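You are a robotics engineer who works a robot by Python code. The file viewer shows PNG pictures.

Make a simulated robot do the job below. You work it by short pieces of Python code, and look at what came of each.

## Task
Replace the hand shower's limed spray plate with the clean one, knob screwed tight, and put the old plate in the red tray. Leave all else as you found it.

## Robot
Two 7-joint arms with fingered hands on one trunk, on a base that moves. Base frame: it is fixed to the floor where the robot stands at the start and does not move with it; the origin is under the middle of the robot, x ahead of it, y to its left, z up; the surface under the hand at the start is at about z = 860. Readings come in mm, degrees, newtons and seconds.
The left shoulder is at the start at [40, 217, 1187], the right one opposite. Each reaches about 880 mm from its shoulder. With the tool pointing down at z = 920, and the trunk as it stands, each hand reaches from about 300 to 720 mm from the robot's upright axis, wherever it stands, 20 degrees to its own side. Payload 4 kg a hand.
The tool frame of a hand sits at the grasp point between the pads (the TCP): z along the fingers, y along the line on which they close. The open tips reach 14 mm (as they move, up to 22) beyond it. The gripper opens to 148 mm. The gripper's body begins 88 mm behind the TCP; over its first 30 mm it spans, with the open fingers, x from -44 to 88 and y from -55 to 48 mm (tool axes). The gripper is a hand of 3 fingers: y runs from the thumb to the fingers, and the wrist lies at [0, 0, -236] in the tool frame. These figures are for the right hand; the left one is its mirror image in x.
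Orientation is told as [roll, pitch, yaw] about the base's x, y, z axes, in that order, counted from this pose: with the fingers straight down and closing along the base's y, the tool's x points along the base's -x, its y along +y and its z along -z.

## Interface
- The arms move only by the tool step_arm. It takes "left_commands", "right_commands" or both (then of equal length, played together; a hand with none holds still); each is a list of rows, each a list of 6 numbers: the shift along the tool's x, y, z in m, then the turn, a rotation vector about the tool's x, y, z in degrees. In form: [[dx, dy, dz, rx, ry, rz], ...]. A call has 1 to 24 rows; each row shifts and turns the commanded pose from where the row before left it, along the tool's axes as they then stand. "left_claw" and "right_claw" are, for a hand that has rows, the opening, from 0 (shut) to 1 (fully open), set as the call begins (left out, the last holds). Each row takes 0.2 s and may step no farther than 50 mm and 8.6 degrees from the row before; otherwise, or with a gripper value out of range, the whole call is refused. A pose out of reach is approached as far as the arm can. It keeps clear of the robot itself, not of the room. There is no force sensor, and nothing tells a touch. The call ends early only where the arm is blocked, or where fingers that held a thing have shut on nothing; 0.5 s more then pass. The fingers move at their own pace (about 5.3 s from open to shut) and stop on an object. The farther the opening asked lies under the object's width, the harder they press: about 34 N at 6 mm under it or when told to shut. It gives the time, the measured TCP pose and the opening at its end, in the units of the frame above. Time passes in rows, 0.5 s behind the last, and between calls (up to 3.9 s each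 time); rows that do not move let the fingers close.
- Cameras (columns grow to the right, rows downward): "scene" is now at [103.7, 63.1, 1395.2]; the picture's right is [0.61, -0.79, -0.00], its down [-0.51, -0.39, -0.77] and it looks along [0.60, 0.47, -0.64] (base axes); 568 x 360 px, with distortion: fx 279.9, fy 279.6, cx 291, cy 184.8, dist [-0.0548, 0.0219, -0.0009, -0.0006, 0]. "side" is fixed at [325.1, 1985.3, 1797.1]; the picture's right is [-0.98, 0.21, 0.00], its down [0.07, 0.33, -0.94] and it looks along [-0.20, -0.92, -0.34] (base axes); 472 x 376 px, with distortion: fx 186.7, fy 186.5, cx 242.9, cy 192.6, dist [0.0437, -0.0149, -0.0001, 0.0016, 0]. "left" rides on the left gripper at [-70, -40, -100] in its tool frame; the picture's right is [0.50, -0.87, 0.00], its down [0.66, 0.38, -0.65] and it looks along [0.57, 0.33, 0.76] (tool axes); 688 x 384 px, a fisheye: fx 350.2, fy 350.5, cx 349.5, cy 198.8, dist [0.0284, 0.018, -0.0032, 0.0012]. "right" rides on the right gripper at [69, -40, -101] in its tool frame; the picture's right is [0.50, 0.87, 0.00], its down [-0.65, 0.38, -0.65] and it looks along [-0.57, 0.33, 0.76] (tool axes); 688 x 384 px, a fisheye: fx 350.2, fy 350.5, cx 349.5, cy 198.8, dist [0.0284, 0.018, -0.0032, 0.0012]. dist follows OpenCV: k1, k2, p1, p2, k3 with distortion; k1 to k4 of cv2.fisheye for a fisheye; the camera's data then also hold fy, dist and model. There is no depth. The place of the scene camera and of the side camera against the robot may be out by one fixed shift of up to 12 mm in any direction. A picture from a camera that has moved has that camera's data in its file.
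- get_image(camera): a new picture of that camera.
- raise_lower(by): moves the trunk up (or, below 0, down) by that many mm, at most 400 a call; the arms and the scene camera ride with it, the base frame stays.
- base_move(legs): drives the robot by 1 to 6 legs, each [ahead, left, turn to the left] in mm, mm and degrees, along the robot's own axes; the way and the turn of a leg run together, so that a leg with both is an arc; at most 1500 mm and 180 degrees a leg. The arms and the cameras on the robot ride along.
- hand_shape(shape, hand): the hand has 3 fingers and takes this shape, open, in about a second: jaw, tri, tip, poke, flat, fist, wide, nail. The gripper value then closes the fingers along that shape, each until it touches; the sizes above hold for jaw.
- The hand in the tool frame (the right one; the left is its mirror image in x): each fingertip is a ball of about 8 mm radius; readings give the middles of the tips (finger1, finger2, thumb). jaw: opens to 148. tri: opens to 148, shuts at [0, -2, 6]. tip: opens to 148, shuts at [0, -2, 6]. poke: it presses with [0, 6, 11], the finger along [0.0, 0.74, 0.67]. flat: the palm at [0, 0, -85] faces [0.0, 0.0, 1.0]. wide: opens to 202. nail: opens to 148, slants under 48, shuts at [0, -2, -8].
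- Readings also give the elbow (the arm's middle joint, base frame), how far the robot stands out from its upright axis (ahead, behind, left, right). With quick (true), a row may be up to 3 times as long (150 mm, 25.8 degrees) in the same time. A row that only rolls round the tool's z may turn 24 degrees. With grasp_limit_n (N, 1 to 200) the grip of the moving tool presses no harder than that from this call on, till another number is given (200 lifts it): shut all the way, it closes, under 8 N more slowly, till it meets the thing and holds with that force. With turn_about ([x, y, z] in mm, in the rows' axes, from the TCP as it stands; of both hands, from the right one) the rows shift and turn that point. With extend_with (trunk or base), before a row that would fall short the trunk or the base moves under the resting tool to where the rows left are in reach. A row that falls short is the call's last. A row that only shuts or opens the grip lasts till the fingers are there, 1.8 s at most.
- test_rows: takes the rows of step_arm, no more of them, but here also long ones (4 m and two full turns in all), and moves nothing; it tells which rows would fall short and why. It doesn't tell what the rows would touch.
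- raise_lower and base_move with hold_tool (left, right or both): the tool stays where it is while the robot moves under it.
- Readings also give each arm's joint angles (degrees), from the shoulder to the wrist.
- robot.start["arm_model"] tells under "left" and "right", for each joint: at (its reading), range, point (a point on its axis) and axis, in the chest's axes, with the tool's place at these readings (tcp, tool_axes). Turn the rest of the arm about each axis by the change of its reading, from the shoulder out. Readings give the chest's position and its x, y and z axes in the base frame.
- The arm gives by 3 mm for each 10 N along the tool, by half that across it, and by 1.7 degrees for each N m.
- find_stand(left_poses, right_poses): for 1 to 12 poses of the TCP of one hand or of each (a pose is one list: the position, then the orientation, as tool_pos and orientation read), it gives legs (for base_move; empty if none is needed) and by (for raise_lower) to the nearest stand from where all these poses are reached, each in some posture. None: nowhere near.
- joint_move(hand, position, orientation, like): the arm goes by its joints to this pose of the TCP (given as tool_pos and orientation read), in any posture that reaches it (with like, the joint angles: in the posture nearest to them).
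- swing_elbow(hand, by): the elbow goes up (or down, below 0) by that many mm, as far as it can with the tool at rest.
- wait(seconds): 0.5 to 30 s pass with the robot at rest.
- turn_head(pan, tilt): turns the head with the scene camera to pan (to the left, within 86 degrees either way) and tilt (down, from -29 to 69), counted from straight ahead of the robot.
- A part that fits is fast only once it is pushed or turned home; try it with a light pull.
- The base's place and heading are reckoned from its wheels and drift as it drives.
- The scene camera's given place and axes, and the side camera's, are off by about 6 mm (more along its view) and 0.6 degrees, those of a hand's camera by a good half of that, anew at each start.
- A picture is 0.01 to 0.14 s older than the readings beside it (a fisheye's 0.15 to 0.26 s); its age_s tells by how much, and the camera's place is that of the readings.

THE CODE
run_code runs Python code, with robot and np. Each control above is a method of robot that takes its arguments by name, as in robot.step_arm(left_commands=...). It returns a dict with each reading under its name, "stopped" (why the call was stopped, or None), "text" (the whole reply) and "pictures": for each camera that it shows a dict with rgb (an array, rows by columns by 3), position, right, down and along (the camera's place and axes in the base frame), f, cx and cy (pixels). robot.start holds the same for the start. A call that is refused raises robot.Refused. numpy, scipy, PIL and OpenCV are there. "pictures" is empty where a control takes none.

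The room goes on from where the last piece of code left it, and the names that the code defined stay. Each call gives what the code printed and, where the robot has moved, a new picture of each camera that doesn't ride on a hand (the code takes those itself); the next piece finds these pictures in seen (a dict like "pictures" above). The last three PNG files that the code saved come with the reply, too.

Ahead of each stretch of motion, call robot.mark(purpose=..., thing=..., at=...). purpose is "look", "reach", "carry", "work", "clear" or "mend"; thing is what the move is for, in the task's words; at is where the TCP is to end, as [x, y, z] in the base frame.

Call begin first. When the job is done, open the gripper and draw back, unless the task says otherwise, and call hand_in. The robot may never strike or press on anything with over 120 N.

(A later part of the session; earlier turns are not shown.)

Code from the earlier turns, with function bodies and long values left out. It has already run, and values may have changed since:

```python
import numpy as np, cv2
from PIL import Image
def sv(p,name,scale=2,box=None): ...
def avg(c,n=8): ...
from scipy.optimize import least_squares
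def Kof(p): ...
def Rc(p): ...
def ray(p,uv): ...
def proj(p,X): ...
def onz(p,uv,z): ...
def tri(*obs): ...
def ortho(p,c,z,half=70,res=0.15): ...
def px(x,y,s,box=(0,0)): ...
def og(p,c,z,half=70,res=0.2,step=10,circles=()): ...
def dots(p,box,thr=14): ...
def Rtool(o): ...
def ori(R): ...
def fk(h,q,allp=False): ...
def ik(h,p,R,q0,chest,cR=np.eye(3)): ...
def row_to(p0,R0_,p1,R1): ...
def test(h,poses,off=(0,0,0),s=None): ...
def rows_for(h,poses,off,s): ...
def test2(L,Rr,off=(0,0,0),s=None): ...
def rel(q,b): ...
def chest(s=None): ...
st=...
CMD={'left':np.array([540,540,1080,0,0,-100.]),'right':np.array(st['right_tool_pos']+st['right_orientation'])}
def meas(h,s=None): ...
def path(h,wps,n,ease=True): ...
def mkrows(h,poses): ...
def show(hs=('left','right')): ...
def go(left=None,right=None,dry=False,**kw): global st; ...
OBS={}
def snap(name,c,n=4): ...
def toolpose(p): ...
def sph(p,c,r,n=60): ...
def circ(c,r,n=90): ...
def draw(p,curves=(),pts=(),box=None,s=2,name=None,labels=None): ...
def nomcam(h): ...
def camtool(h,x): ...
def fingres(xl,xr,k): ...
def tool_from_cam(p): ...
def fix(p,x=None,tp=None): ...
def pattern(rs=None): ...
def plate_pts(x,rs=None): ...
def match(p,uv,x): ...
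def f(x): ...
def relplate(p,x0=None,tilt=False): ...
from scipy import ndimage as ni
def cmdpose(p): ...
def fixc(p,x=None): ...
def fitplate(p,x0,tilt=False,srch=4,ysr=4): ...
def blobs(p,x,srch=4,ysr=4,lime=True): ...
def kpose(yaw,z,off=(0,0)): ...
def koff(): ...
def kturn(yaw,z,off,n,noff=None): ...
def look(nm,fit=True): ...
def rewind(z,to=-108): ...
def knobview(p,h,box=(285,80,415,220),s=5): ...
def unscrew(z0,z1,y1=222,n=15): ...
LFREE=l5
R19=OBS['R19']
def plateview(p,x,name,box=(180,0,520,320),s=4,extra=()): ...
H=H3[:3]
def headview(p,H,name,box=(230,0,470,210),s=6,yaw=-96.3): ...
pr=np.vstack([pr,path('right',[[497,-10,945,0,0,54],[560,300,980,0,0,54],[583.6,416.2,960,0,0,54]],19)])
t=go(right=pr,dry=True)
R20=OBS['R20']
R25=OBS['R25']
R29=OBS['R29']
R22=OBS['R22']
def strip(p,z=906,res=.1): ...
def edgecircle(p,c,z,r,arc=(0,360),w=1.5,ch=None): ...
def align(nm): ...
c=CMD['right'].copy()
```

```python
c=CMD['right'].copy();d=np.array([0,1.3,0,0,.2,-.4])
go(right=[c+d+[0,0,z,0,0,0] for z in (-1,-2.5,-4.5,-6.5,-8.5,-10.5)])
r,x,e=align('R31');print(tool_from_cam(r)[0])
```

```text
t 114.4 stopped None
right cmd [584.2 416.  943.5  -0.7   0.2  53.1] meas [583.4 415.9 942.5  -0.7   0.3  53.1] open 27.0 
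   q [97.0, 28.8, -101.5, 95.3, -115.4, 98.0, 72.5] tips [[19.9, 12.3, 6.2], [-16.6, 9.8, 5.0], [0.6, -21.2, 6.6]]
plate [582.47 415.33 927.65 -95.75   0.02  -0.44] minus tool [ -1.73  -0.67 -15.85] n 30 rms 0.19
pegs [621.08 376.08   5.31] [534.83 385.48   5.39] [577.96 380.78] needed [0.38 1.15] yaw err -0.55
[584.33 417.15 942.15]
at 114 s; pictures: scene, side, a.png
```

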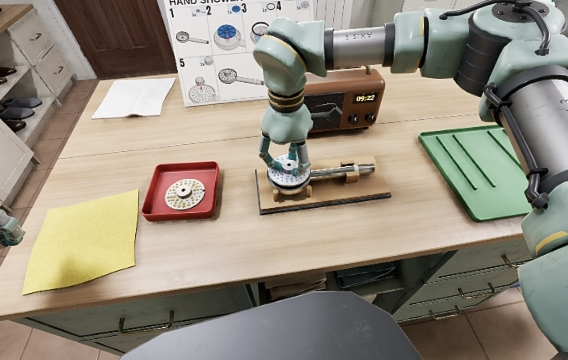

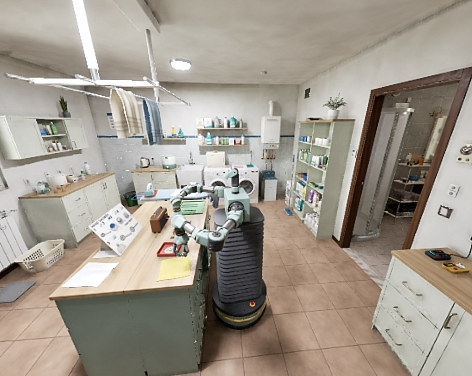

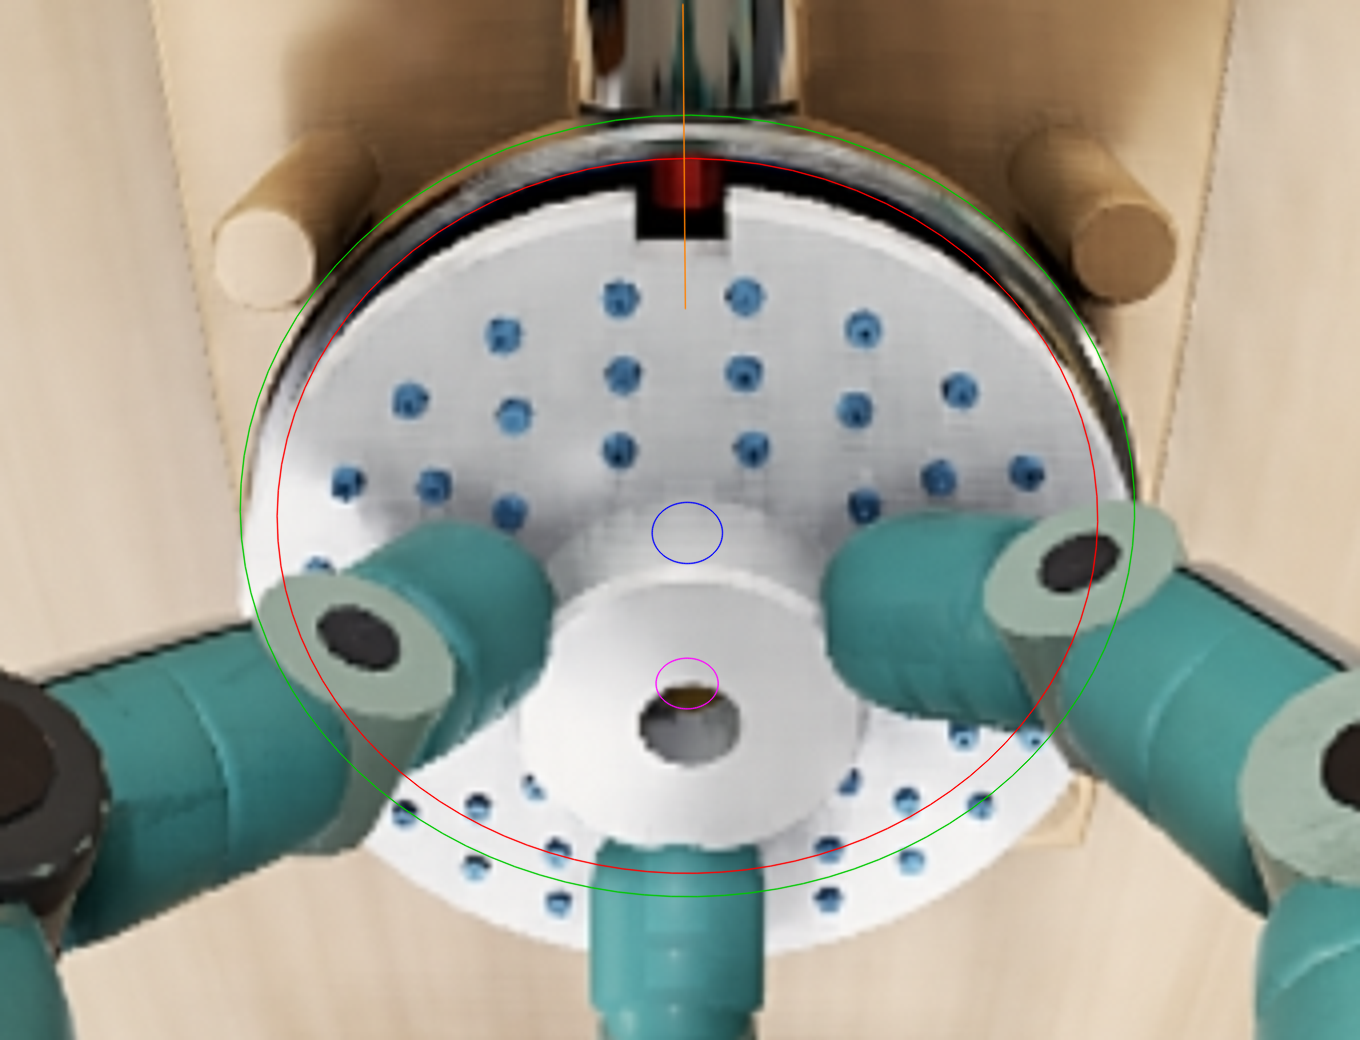

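```python
c=CMD['right'].copy();d=np.array([.3,.7,0,0,.2,-.7])
go(right=[c+d+[0,0,z,0,0,0] for z in (-2,-5,-8,-10.5,-12.5,-14,-15.5,-17,-18.3,-19.3)])
r,x,e=align('R32');print(tool_from_cam(r)[0]);draw(r,box=(180,0,520,260),s=4,name='b.png');
```

```text
t 116.9 stopped None
right cmd [584.5 416.7 924.2  -0.7   0.4  52.4] meas [584.8 417.  925.2  -0.7   0.3  52.4] open 27.0 
   q [95.0, 28.5, -101.8, 94.8, -116.5, 96.6, 73.7] tips [[19.9, 12.3, 6.2], [-16.6, 9.8, 5.0], [0.6, -21.2, 6.6]]
plate [582.64 415.9  908.64 -96.18  -0.07   0.1 ] minus tool [ -1.86  -0.8  -15.56] n 32 rms 0.44
pegs [620.62 375.06   5.56] [535.08 385.1    5.34] [577.85 380.08] needed [ 0.11 -0.12] yaw err -0.12
[585.54 418.49 925.56]
at 117 s; pictures: scene, side, a.png, b.png
```

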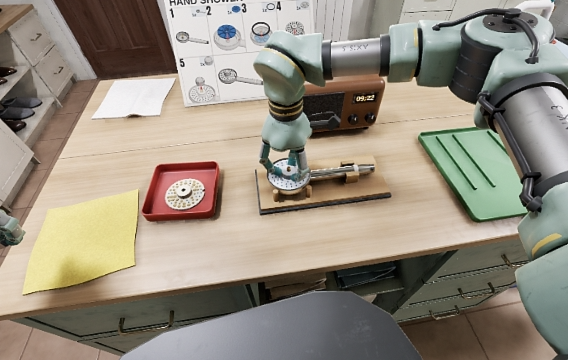

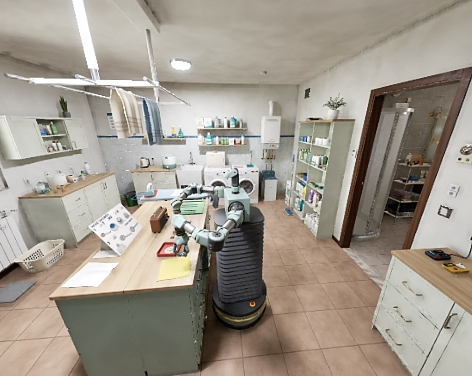

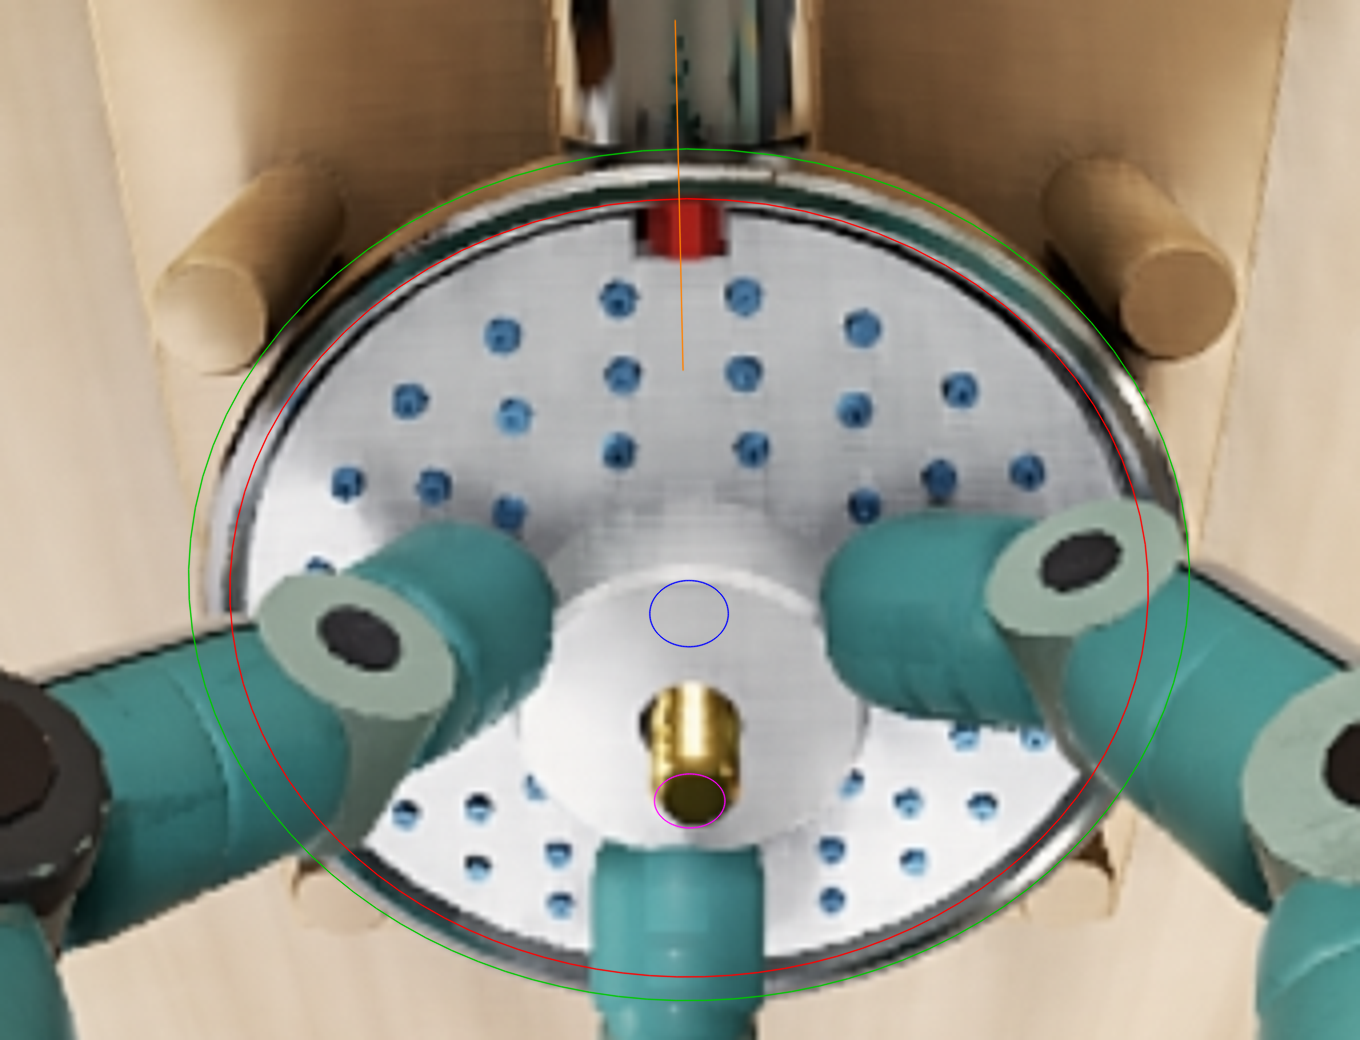

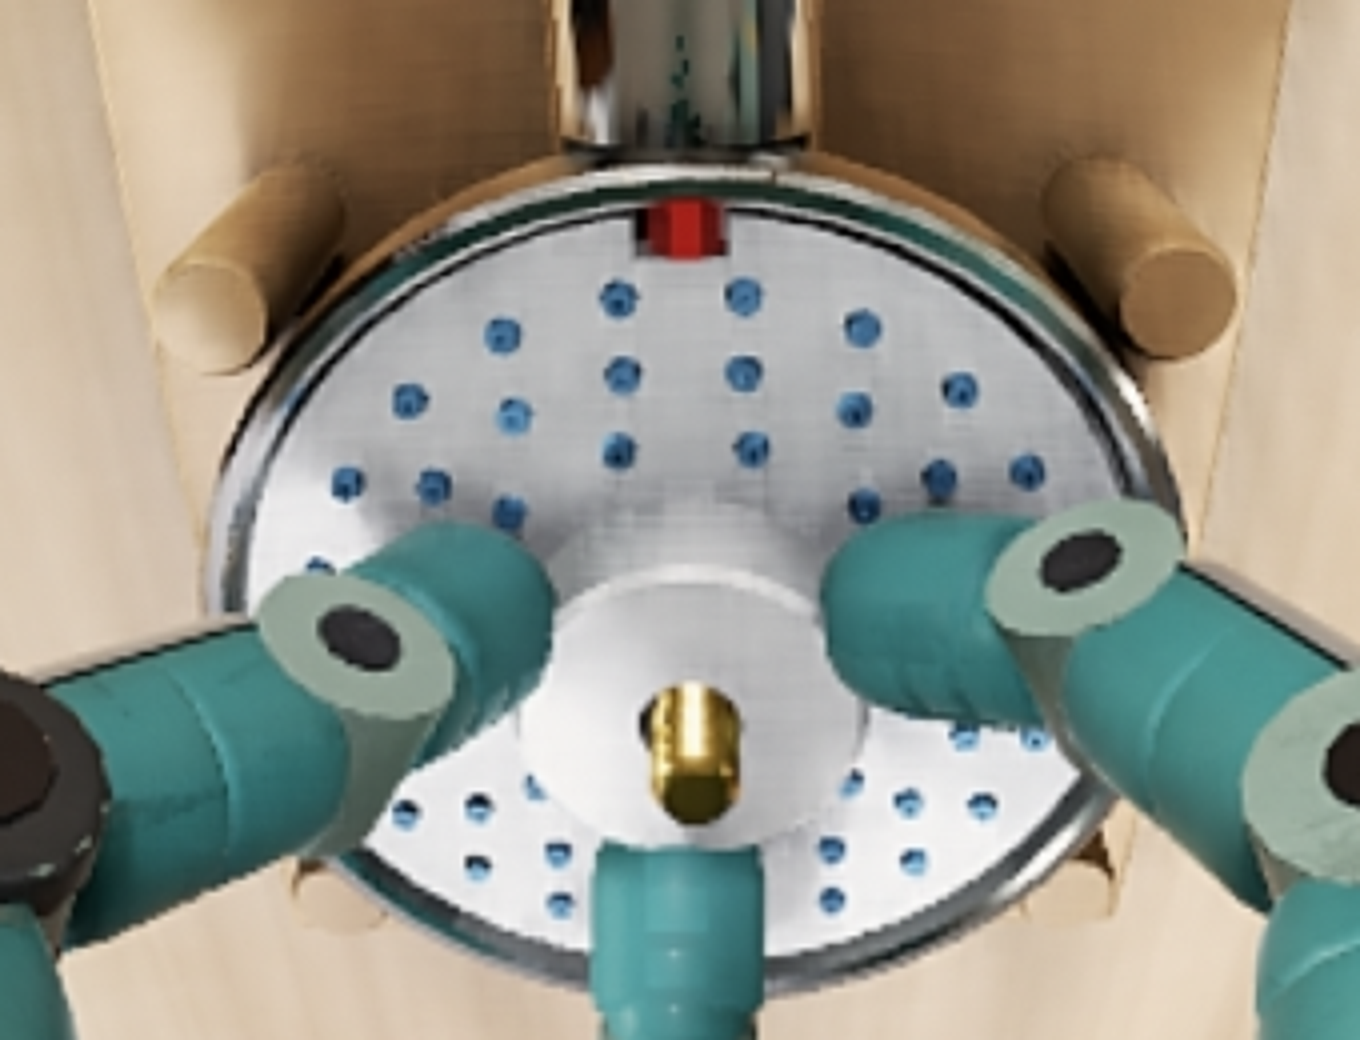

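```python
robot.mark(purpose='clear',thing='clean spray plate',at=[584,416,965])
c=CMD['right'].copy()
go(right=[c+[0,0,z,0,0,0] for z in (1,2,2.5,7,17,30)],right_claw=0.42)
r=snap('R33','right');x=fitplate(r,[582.6,416,909.5,-96.2],True);draw(r,box=(180,0,520,260),s=4,name='c.png')
robot.mark(purpose='carry',thing='knob (back onto the stud)',at=[581,415,940])
pr=path('right',[[578,400,975,0,0,54],[505,200,980,0,0,54]],10);pr=np.vstack([pr,[pr[-1]]*8])
pl=path('left',[[572,480,985,0,0,222],[581.6,415.0,953,0,0,222]],18)
t=go(pl,pr,dry=True);print(t)
if t.startswith('every'):
    go(pl,pr)
    HEAD=np.array([583,415.5,909.8,-96.2])
    l,r=look('34')
    Image.fromarray(np.hstack([knobview(LFREE,8.3,s=6),knobview(l,18.5,s=6)])).save('a.png')
```

```text
t 118.7 stopped None
right cmd [584.5 416.7 954.2  -0.7   0.4  52.4] meas [583.5 417.2 954.1  -0.7   0.3  52.4] open 62.8 
   q [98.0, 28.6, -101.2, 95.1, -114.8, 99.1, 72.4] tips [[33.9, 19.7, 5.4], [-34.8, 19.3, 5.9], [0.0, -39.2, 6.7]]
plate [582.49 415.73 912.14 -96.19   0.08   0.32] minus tool [ -2.01  -0.97 -42.06] n 48 rms 0.23
every row is in reach
t 123.6 stopped None
left cmd [581.6 415.  953.    0.    0.  222. ] meas [ 582.   415.   953.9   -0.2   -0.2 -138.2] open 25.4 
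   q [85.6, -10.3, -80.6, 61.1, -139.2, 119.0, 162.2] tips [[-17.3, 9.3, 4.8], [18.3, 10.1, 5.4], [-0.1, -20.5, 6.0]]
right cmd [505. 200. 980.   0.   0.  54.] meas [505.6 199.2 979.3   0.1   0.   54.1] open 62.8 
   q [107.9, 62.6, -107.9, 111.2, -115.3, 102.8, 50.8] tips [[33.9, 19.7, 5.4], [-34.8, 19.3, 5.9], [0.0, -39.2, 6.7]]
cam pose [582.45 414.81 953.68] dev [ 0.62 -0.1   0.79]
plate [584.43 416.01 909.64 -96.03  -0.21  -0.79] minus tool [  2.83   1.01 -43.36] n 24 rms 0.17
knob in tool [ 2.62  0.9  23.36]
at 124 s; pictures: scene, side, c.png, b.png, a.png
```

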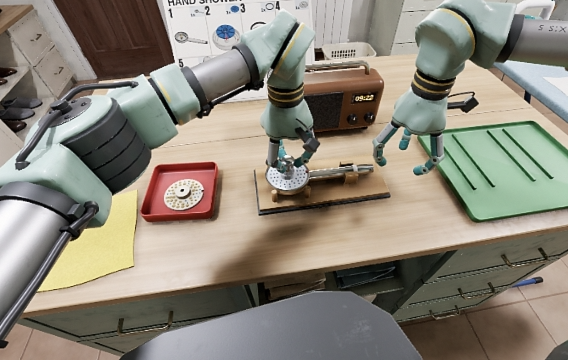

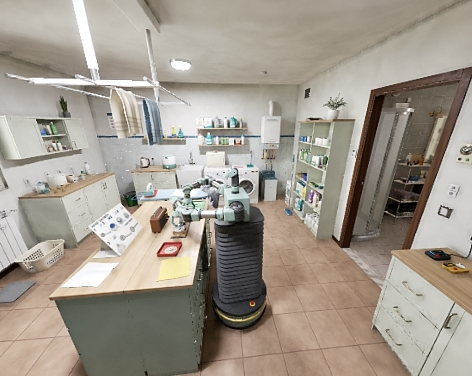

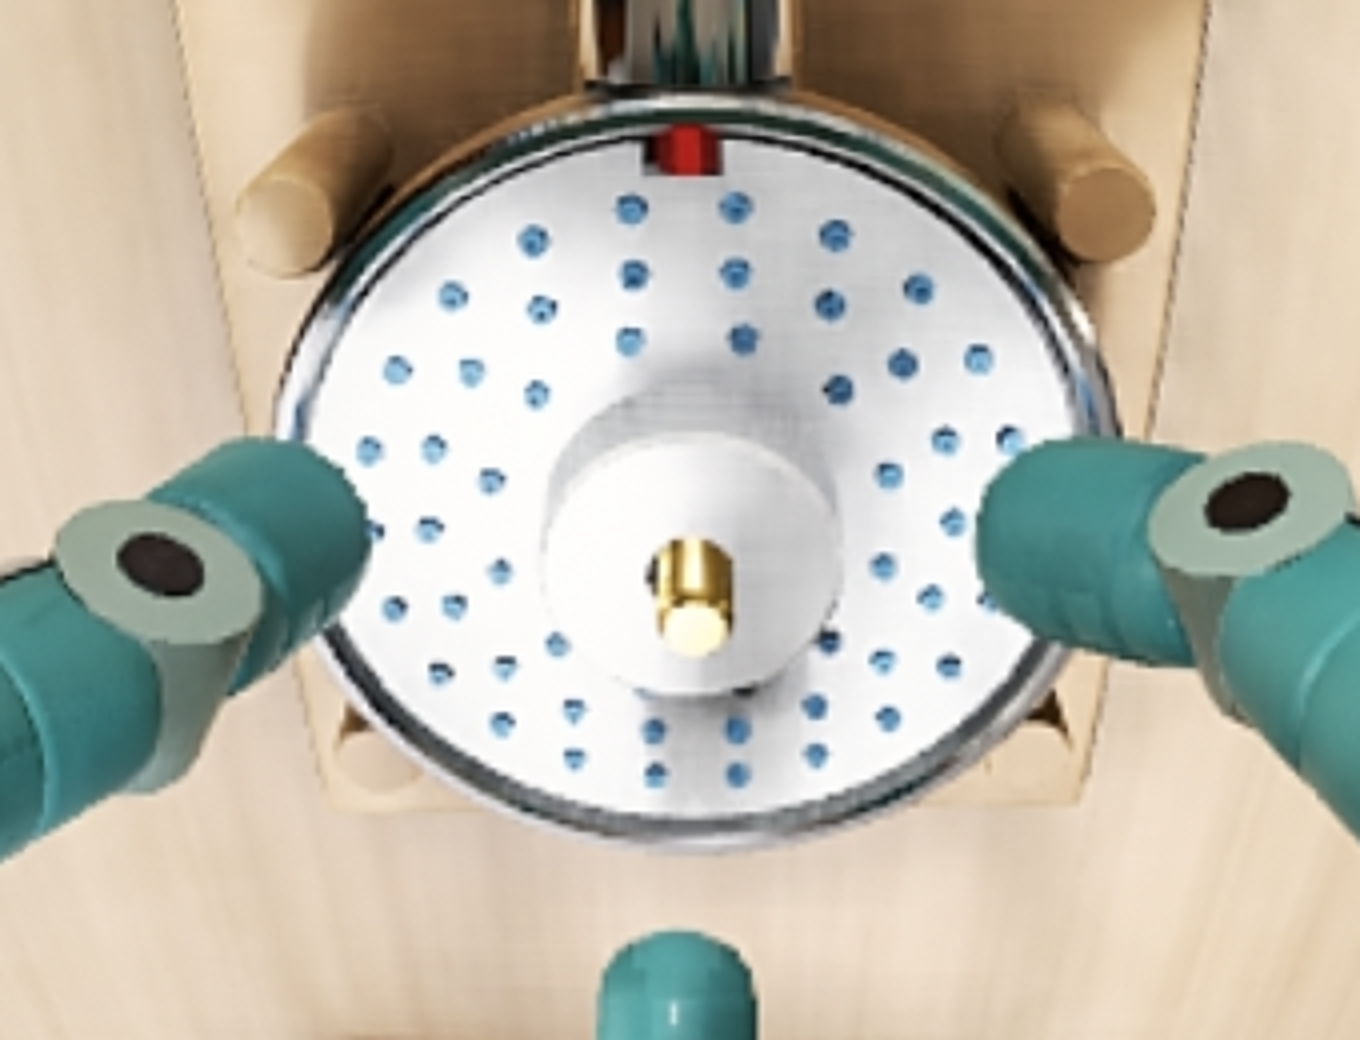

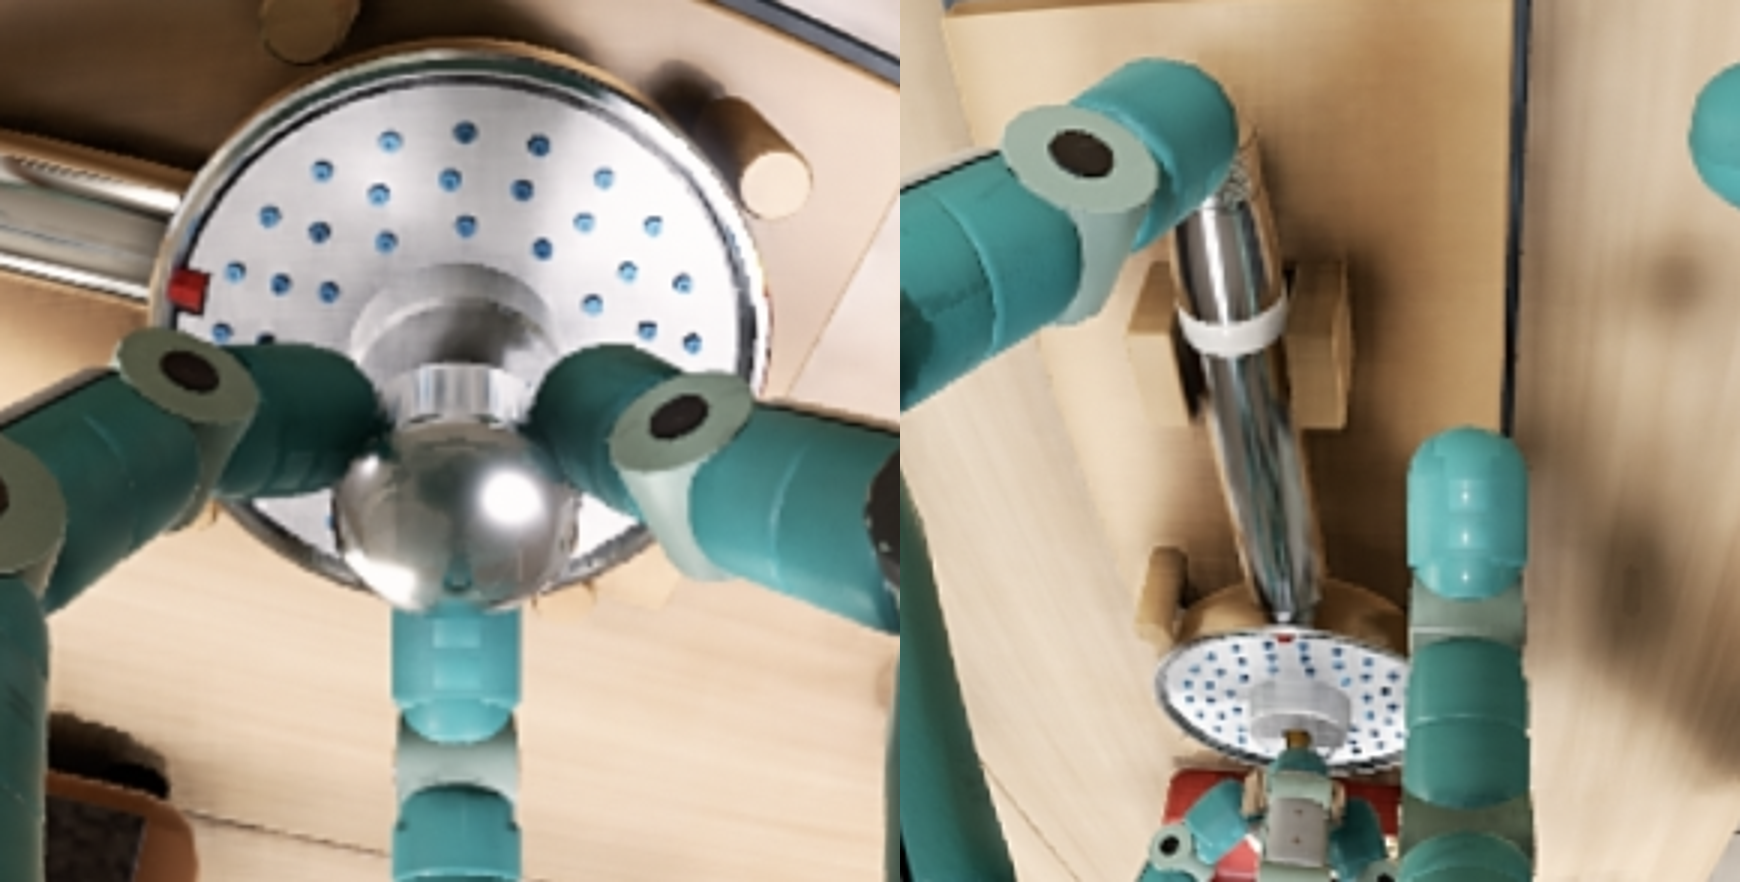

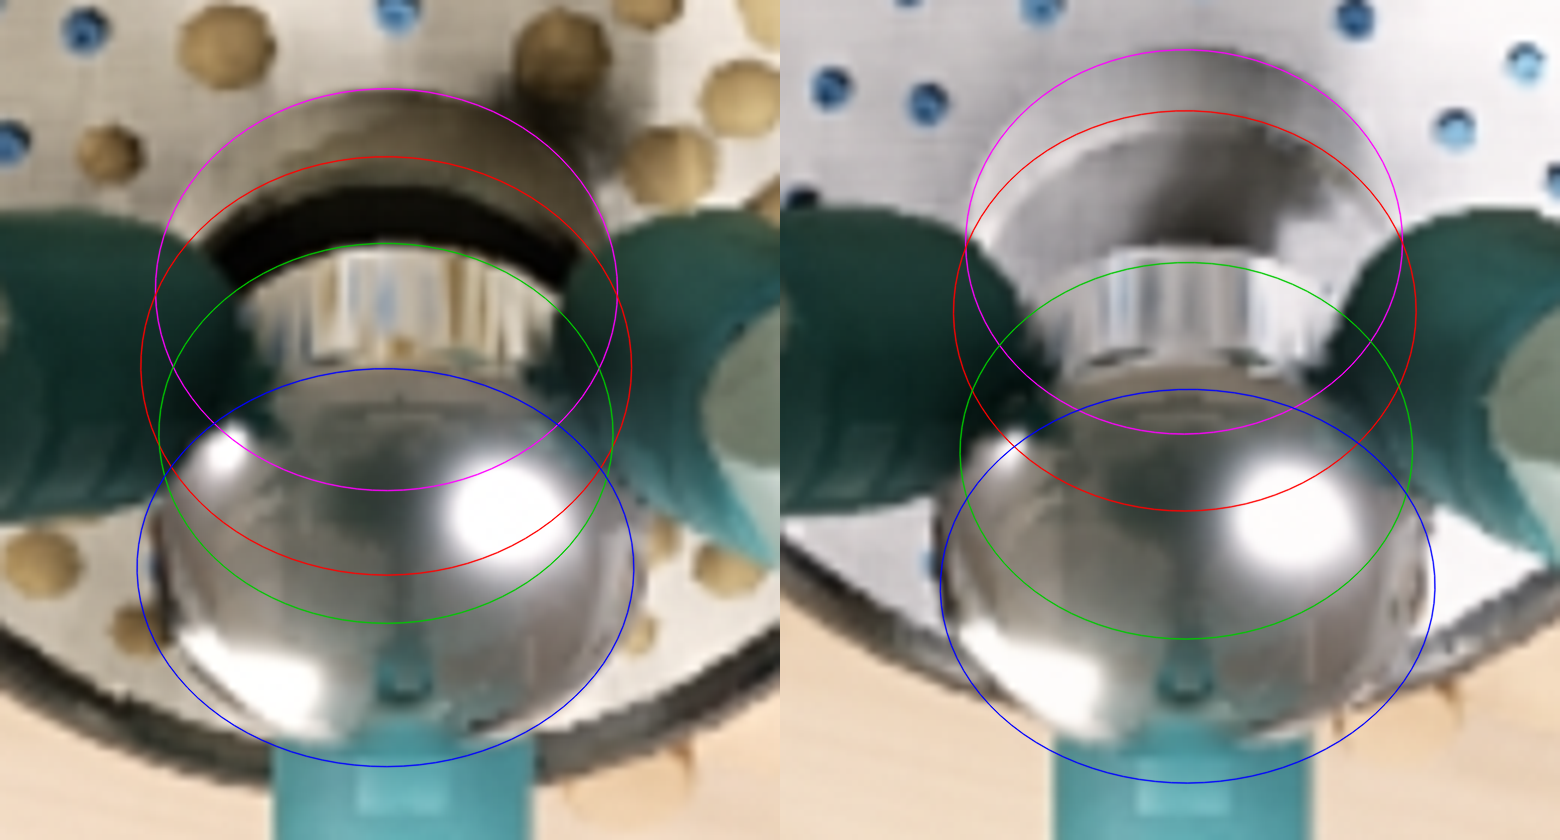

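```python
go([np.array([582.2,415.3,z,0,0,222]) for z in (951,948,945.5,943.5,942,940.6,939.4,938.4)])
l,r=look('35')
Image.fromarray(np.hstack([knobview(OBS['L16'],4.3,s=6),knobview(l,4.3,s=6)])).save('a.png')
```

```text
t 125.6 stopped None
left cmd [582.2 415.3 938.4   0.    0.  222. ] meas [ 582.9  415.5  940.4   -0.2   -0.2 -138.2] open 25.4 
   q [84.1, -10.3, -81.0, 60.8, -139.7, 117.8, 162.6] tips [[-17.3, 9.3, 4.8], [18.3, 10.1, 5.4], [-0.1, -20.5, 6.0]]
cam pose [581.77 414.43 940.59] dev [ 0.13 -0.33  2.09]
plate [584.25 415.51 908.72 -96.17  -0.24  -0.07] minus tool [  2.05   0.21 -29.68] n 25 rms 0.32
knob in tool [1.7  1.14 9.68]
at 126 s; pictures: scene, side, b.png, a.png
```

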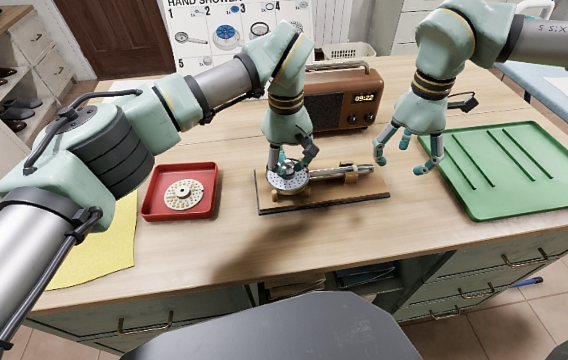

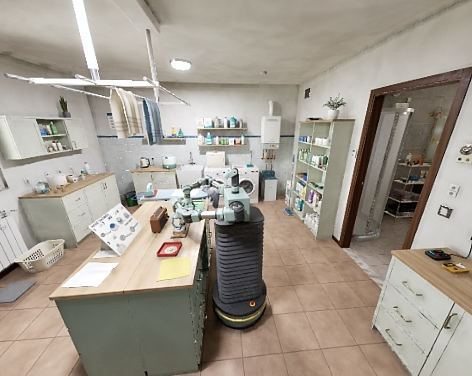

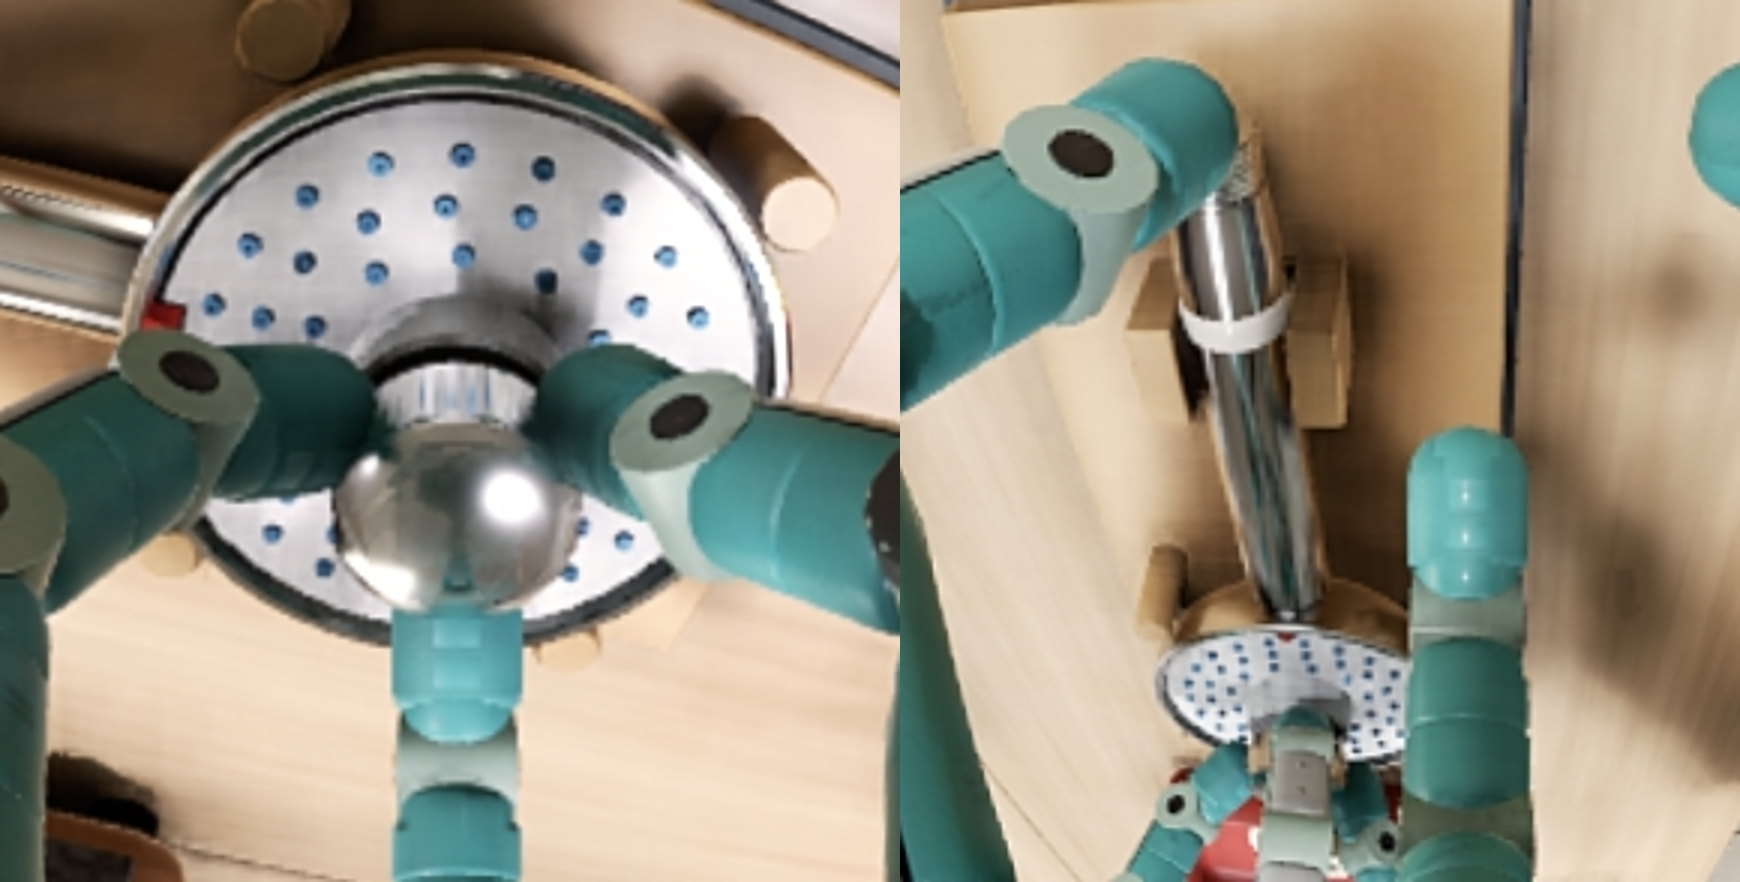

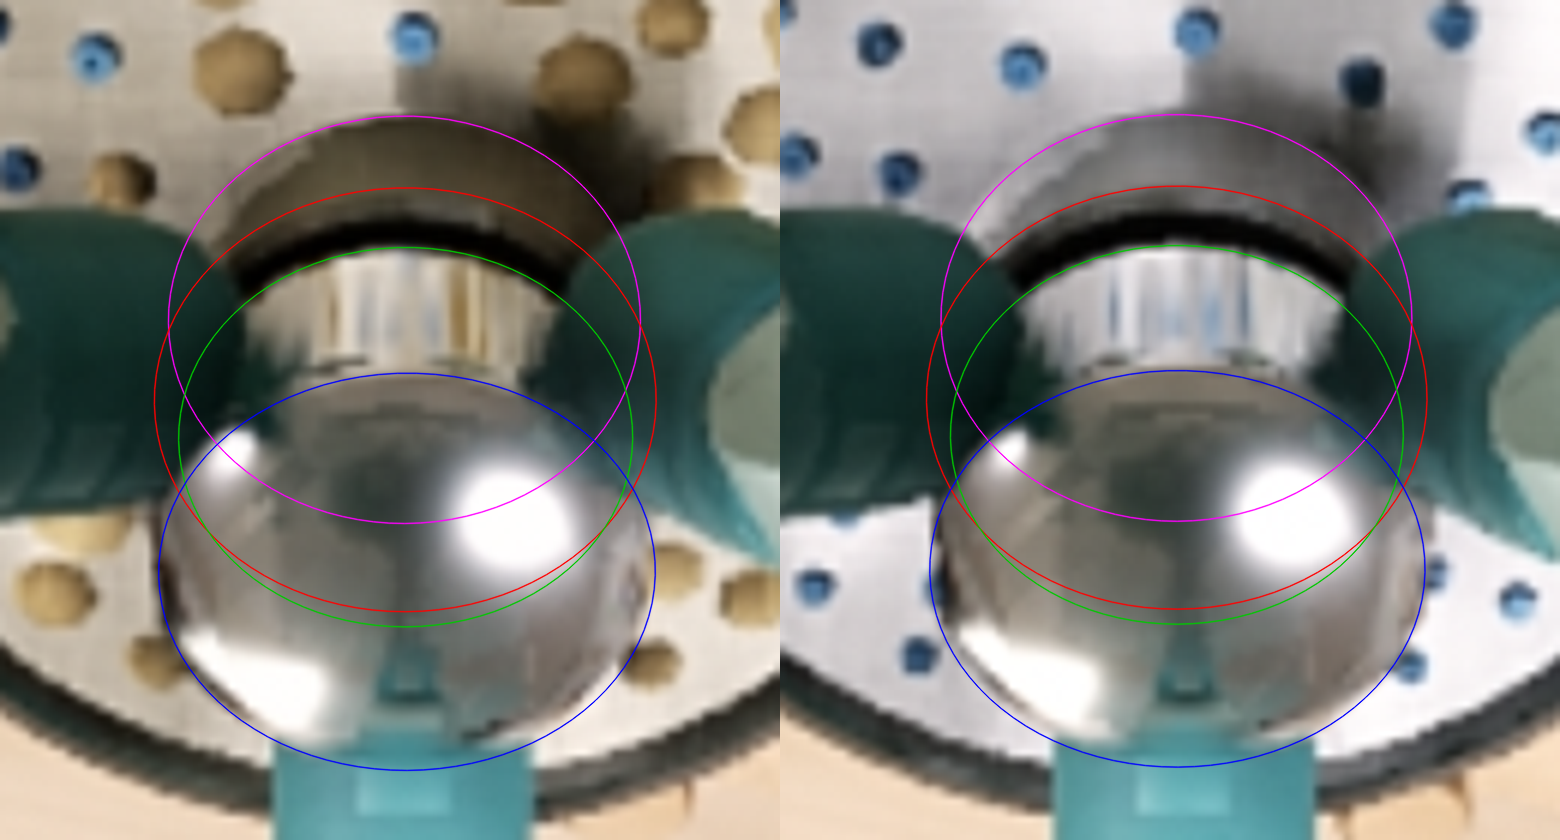

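```python
robot.mark(purpose='work',thing='knob (screw it tight)',at=[582.7,415.4,934])
KXY=np.array([582.8,415.5])
go(kturn(-112,937.4,(0.6,0.3),16,3))
l,r=look('36')
Image.fromarray(np.hstack([knobview(OBS['L35'],3.3,s=6),knobview(l,3.3,s=6)])).save('a.png')
```

```text
t 129.6 stopped None
left cmd [ 582.3   415.06  937.4     0.      0.   -112.  ] meas [ 582.   414.6  939.3    0.     0.  -112. ] open 24.7 
   q [98.4, -11.3, -107.5, 61.1, -101.1, 92.4, -160.0] tips [[-17.3, 9.3, 4.8], [17.4, 10.8, 6.0], [-0.1, -18.7, 6.2]]
cam pose [582.62 414.6  938.42] dev [ 0.02 -0.46  1.46]
plate [584.28 415.74 908.99 -97.03  -0.09  -0.27] minus tool [  1.98   0.69 -28.41] n 28 rms 0.25
knob in tool [1.37 1.48 8.41]
at 130 s; pictures: scene, side, b.png, a.png
```

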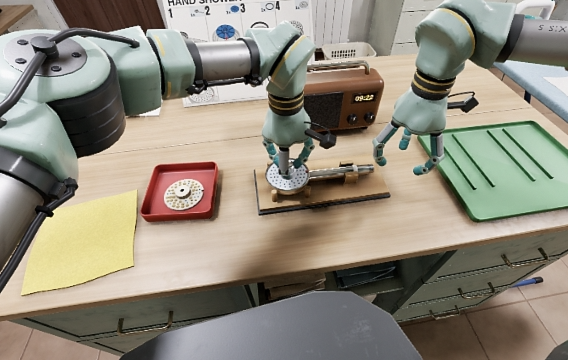

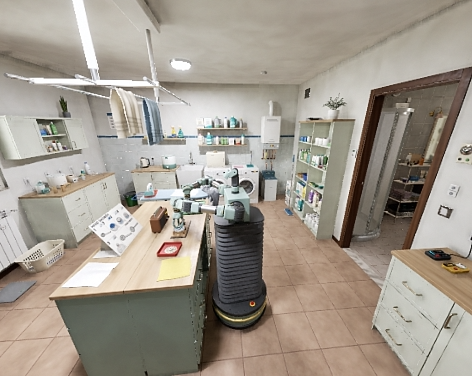

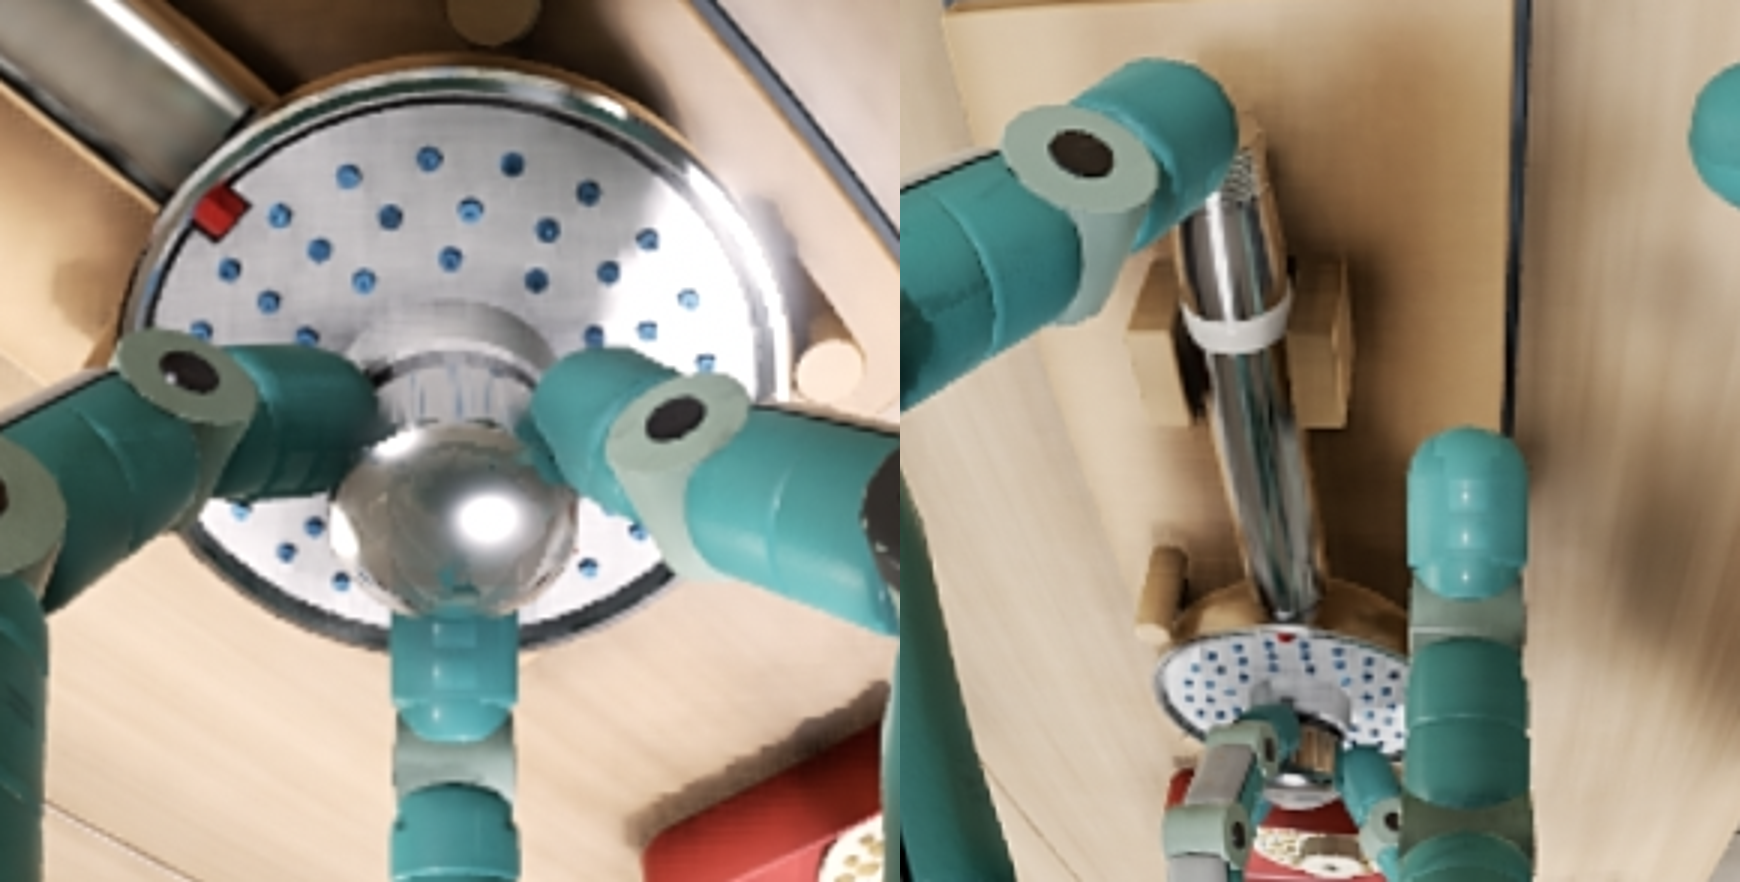

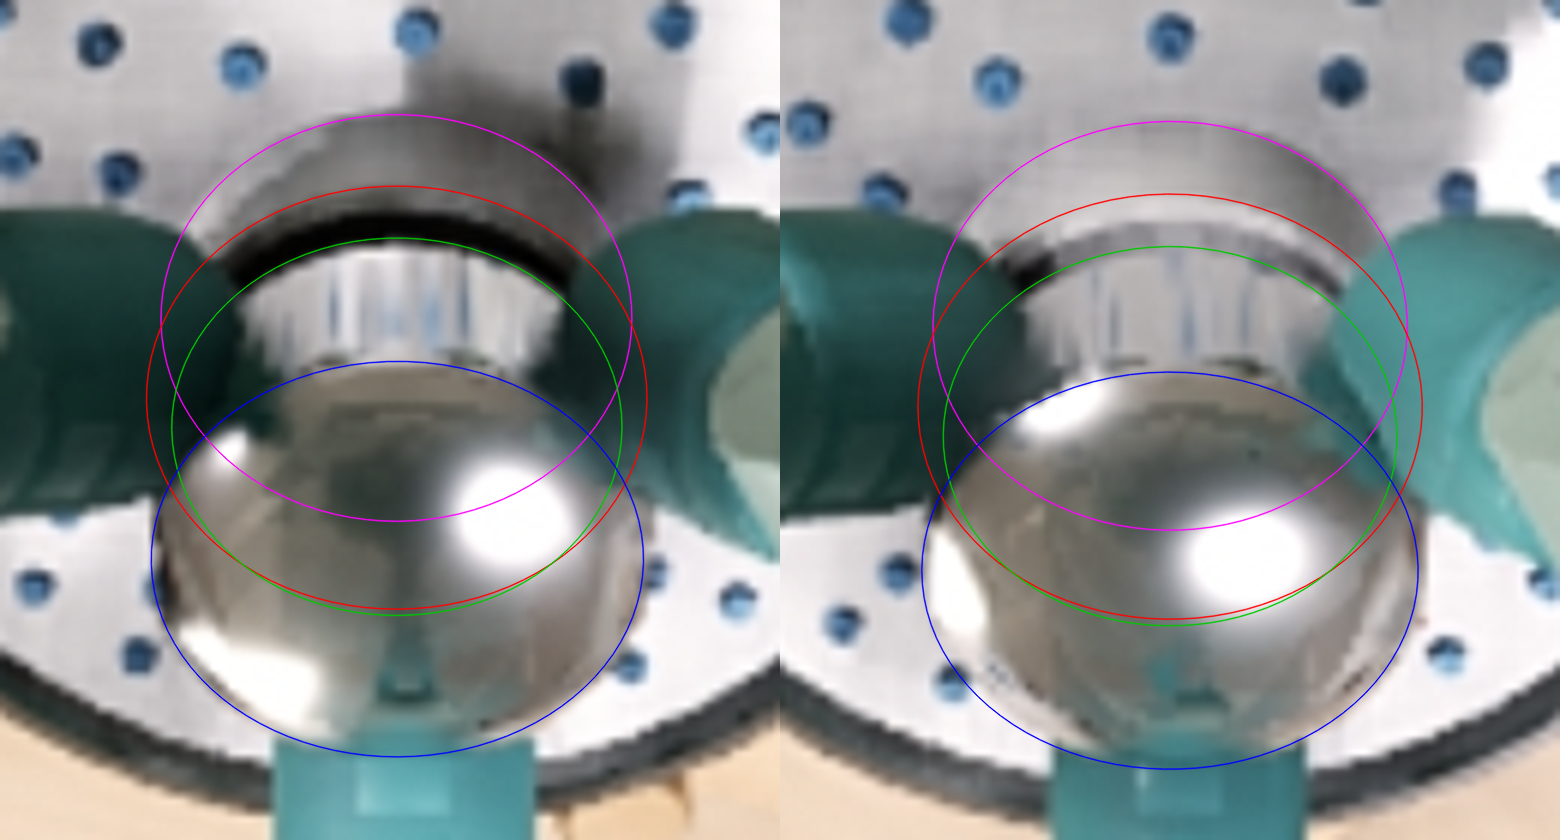

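```python
def screw(z0,y1=-112,n=15,push=.8):
    y0=CMD['left'][5];dz=1.25*(y0-y1)/360
    ps=[kpose(y0,z0,(0,0))]*4+[kpose(y0+(y1-y0)*i/n,z0-dz*i/n-push*min(1,i/3),np.array((0.4,0.3))*min(1,i/3)) for i in range(1,n+1)]
    go(ps,left_claw=0.0,grasp_limit_n=12)
rewind(938.4,222);la,ra=look('37')
screw(938.4);lb,rb=look('38')
ok=not st['stopped'] and 22<st['left_opening']<30
if ok:
    rewind(937.2,222);lc,rc=look('39')
    screw(937.2);ld,rd=look('40')
    Image.fromarray(np.hstack([knobview(p,0,s=5) for p in (la,lc,ld)])).save('a.png')
```

```text
t 133.7 stopped None
left cmd [582.8 415.5 938.4   0.    0.  222. ] meas [ 582.5  414.9  939.3   -0.1   -0.2 -138.1] open 44.1 
   q [84.2, -10.3, -81.4, 60.5, -139.1, 117.5, 162.5] tips [[-26.4, 14.5, 5.9], [25.6, 15.0, 5.9], [-0.1, -30.3, 6.0]]
cam pose [582.47 413.64 938.8 ] dev [-0.31 -1.23  0.65]
plate [584.3  415.2  910.04 -95.38   0.14  -0.3 ] minus tool [  1.5   -0.3  -28.36] n 26 rms 0.6
knob in tool [0.8  1.19 8.36]
t 139.3 stopped None
left cmd [ 582.37  415.24  936.44    0.      0.   -112.  ] meas [ 582.7  414.9  936.6   -0.1    0.1 -111.9] open 25.3 
   q [98.6, -11.6, -108.5, 60.8, -99.8, 91.7, -160.0] tips [[-17.7, 10.0, 5.3], [18.1, 10.2, 5.7], [0.0, -19.5, 5.7]]
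cam pose [582.61 414.9  936.8 ] dev [ 0.28 -0.34  0.26]
plate [584.41 415.43 910.29 -97.32  -0.21  -0.11] minus tool [  2.04   0.19 -26.15] n 26 rms 0.37
knob in tool [0.99 1.76 6.15]
t 144.3 stopped None
left cmd [582.8 415.5 937.2   0.    0.  222. ] meas [ 583.2  414.6  938.2    0.    -0.1 -137.8] open 44.0 
   q [84.9, -10.1, -82.8, 60.8, -137.0, 115.7, 164.1] tips [[-25.8, 14.8, 5.5], [26.1, 15.0, 5.6], [0.0, -30.1, 6.1]]
cam pose [583.43 414.55 938.29] dev [ 0.51 -0.92  1.04]
plate [584.45 415.31 909.63 -96.44   0.28  -0.07] minus tool [  1.65  -0.19 -27.57] n 27 rms 0.61
knob in tool [1.02 1.3  7.57]
t 149.8 stopped None
left cmd [ 582.37  415.24  935.24    0.      0.   -112.  ] meas [ 581.4  414.5  934.8   -0.3    0.2 -111.7] open 22.9 
   q [98.5, -11.9, -108.9, 60.2, -99.4, 91.6, -160.2] tips [[-17.8, 9.9, 5.5], [16.8, 10.0, 6.2], [0.0, -18.4, 5.8]]
cam pose [583.59 413.43 934.75] dev [ 0.12 -1.27 -0.46]
plate [584.53 414.85 909.85 -98.11   0.01  -0.21] minus tool [  2.16  -0.4  -25.39] n 28 rms 0.56
knob in tool [0.41 2.08 5.39]
at 150 s; pictures: scene, side, b.png, a.png
```

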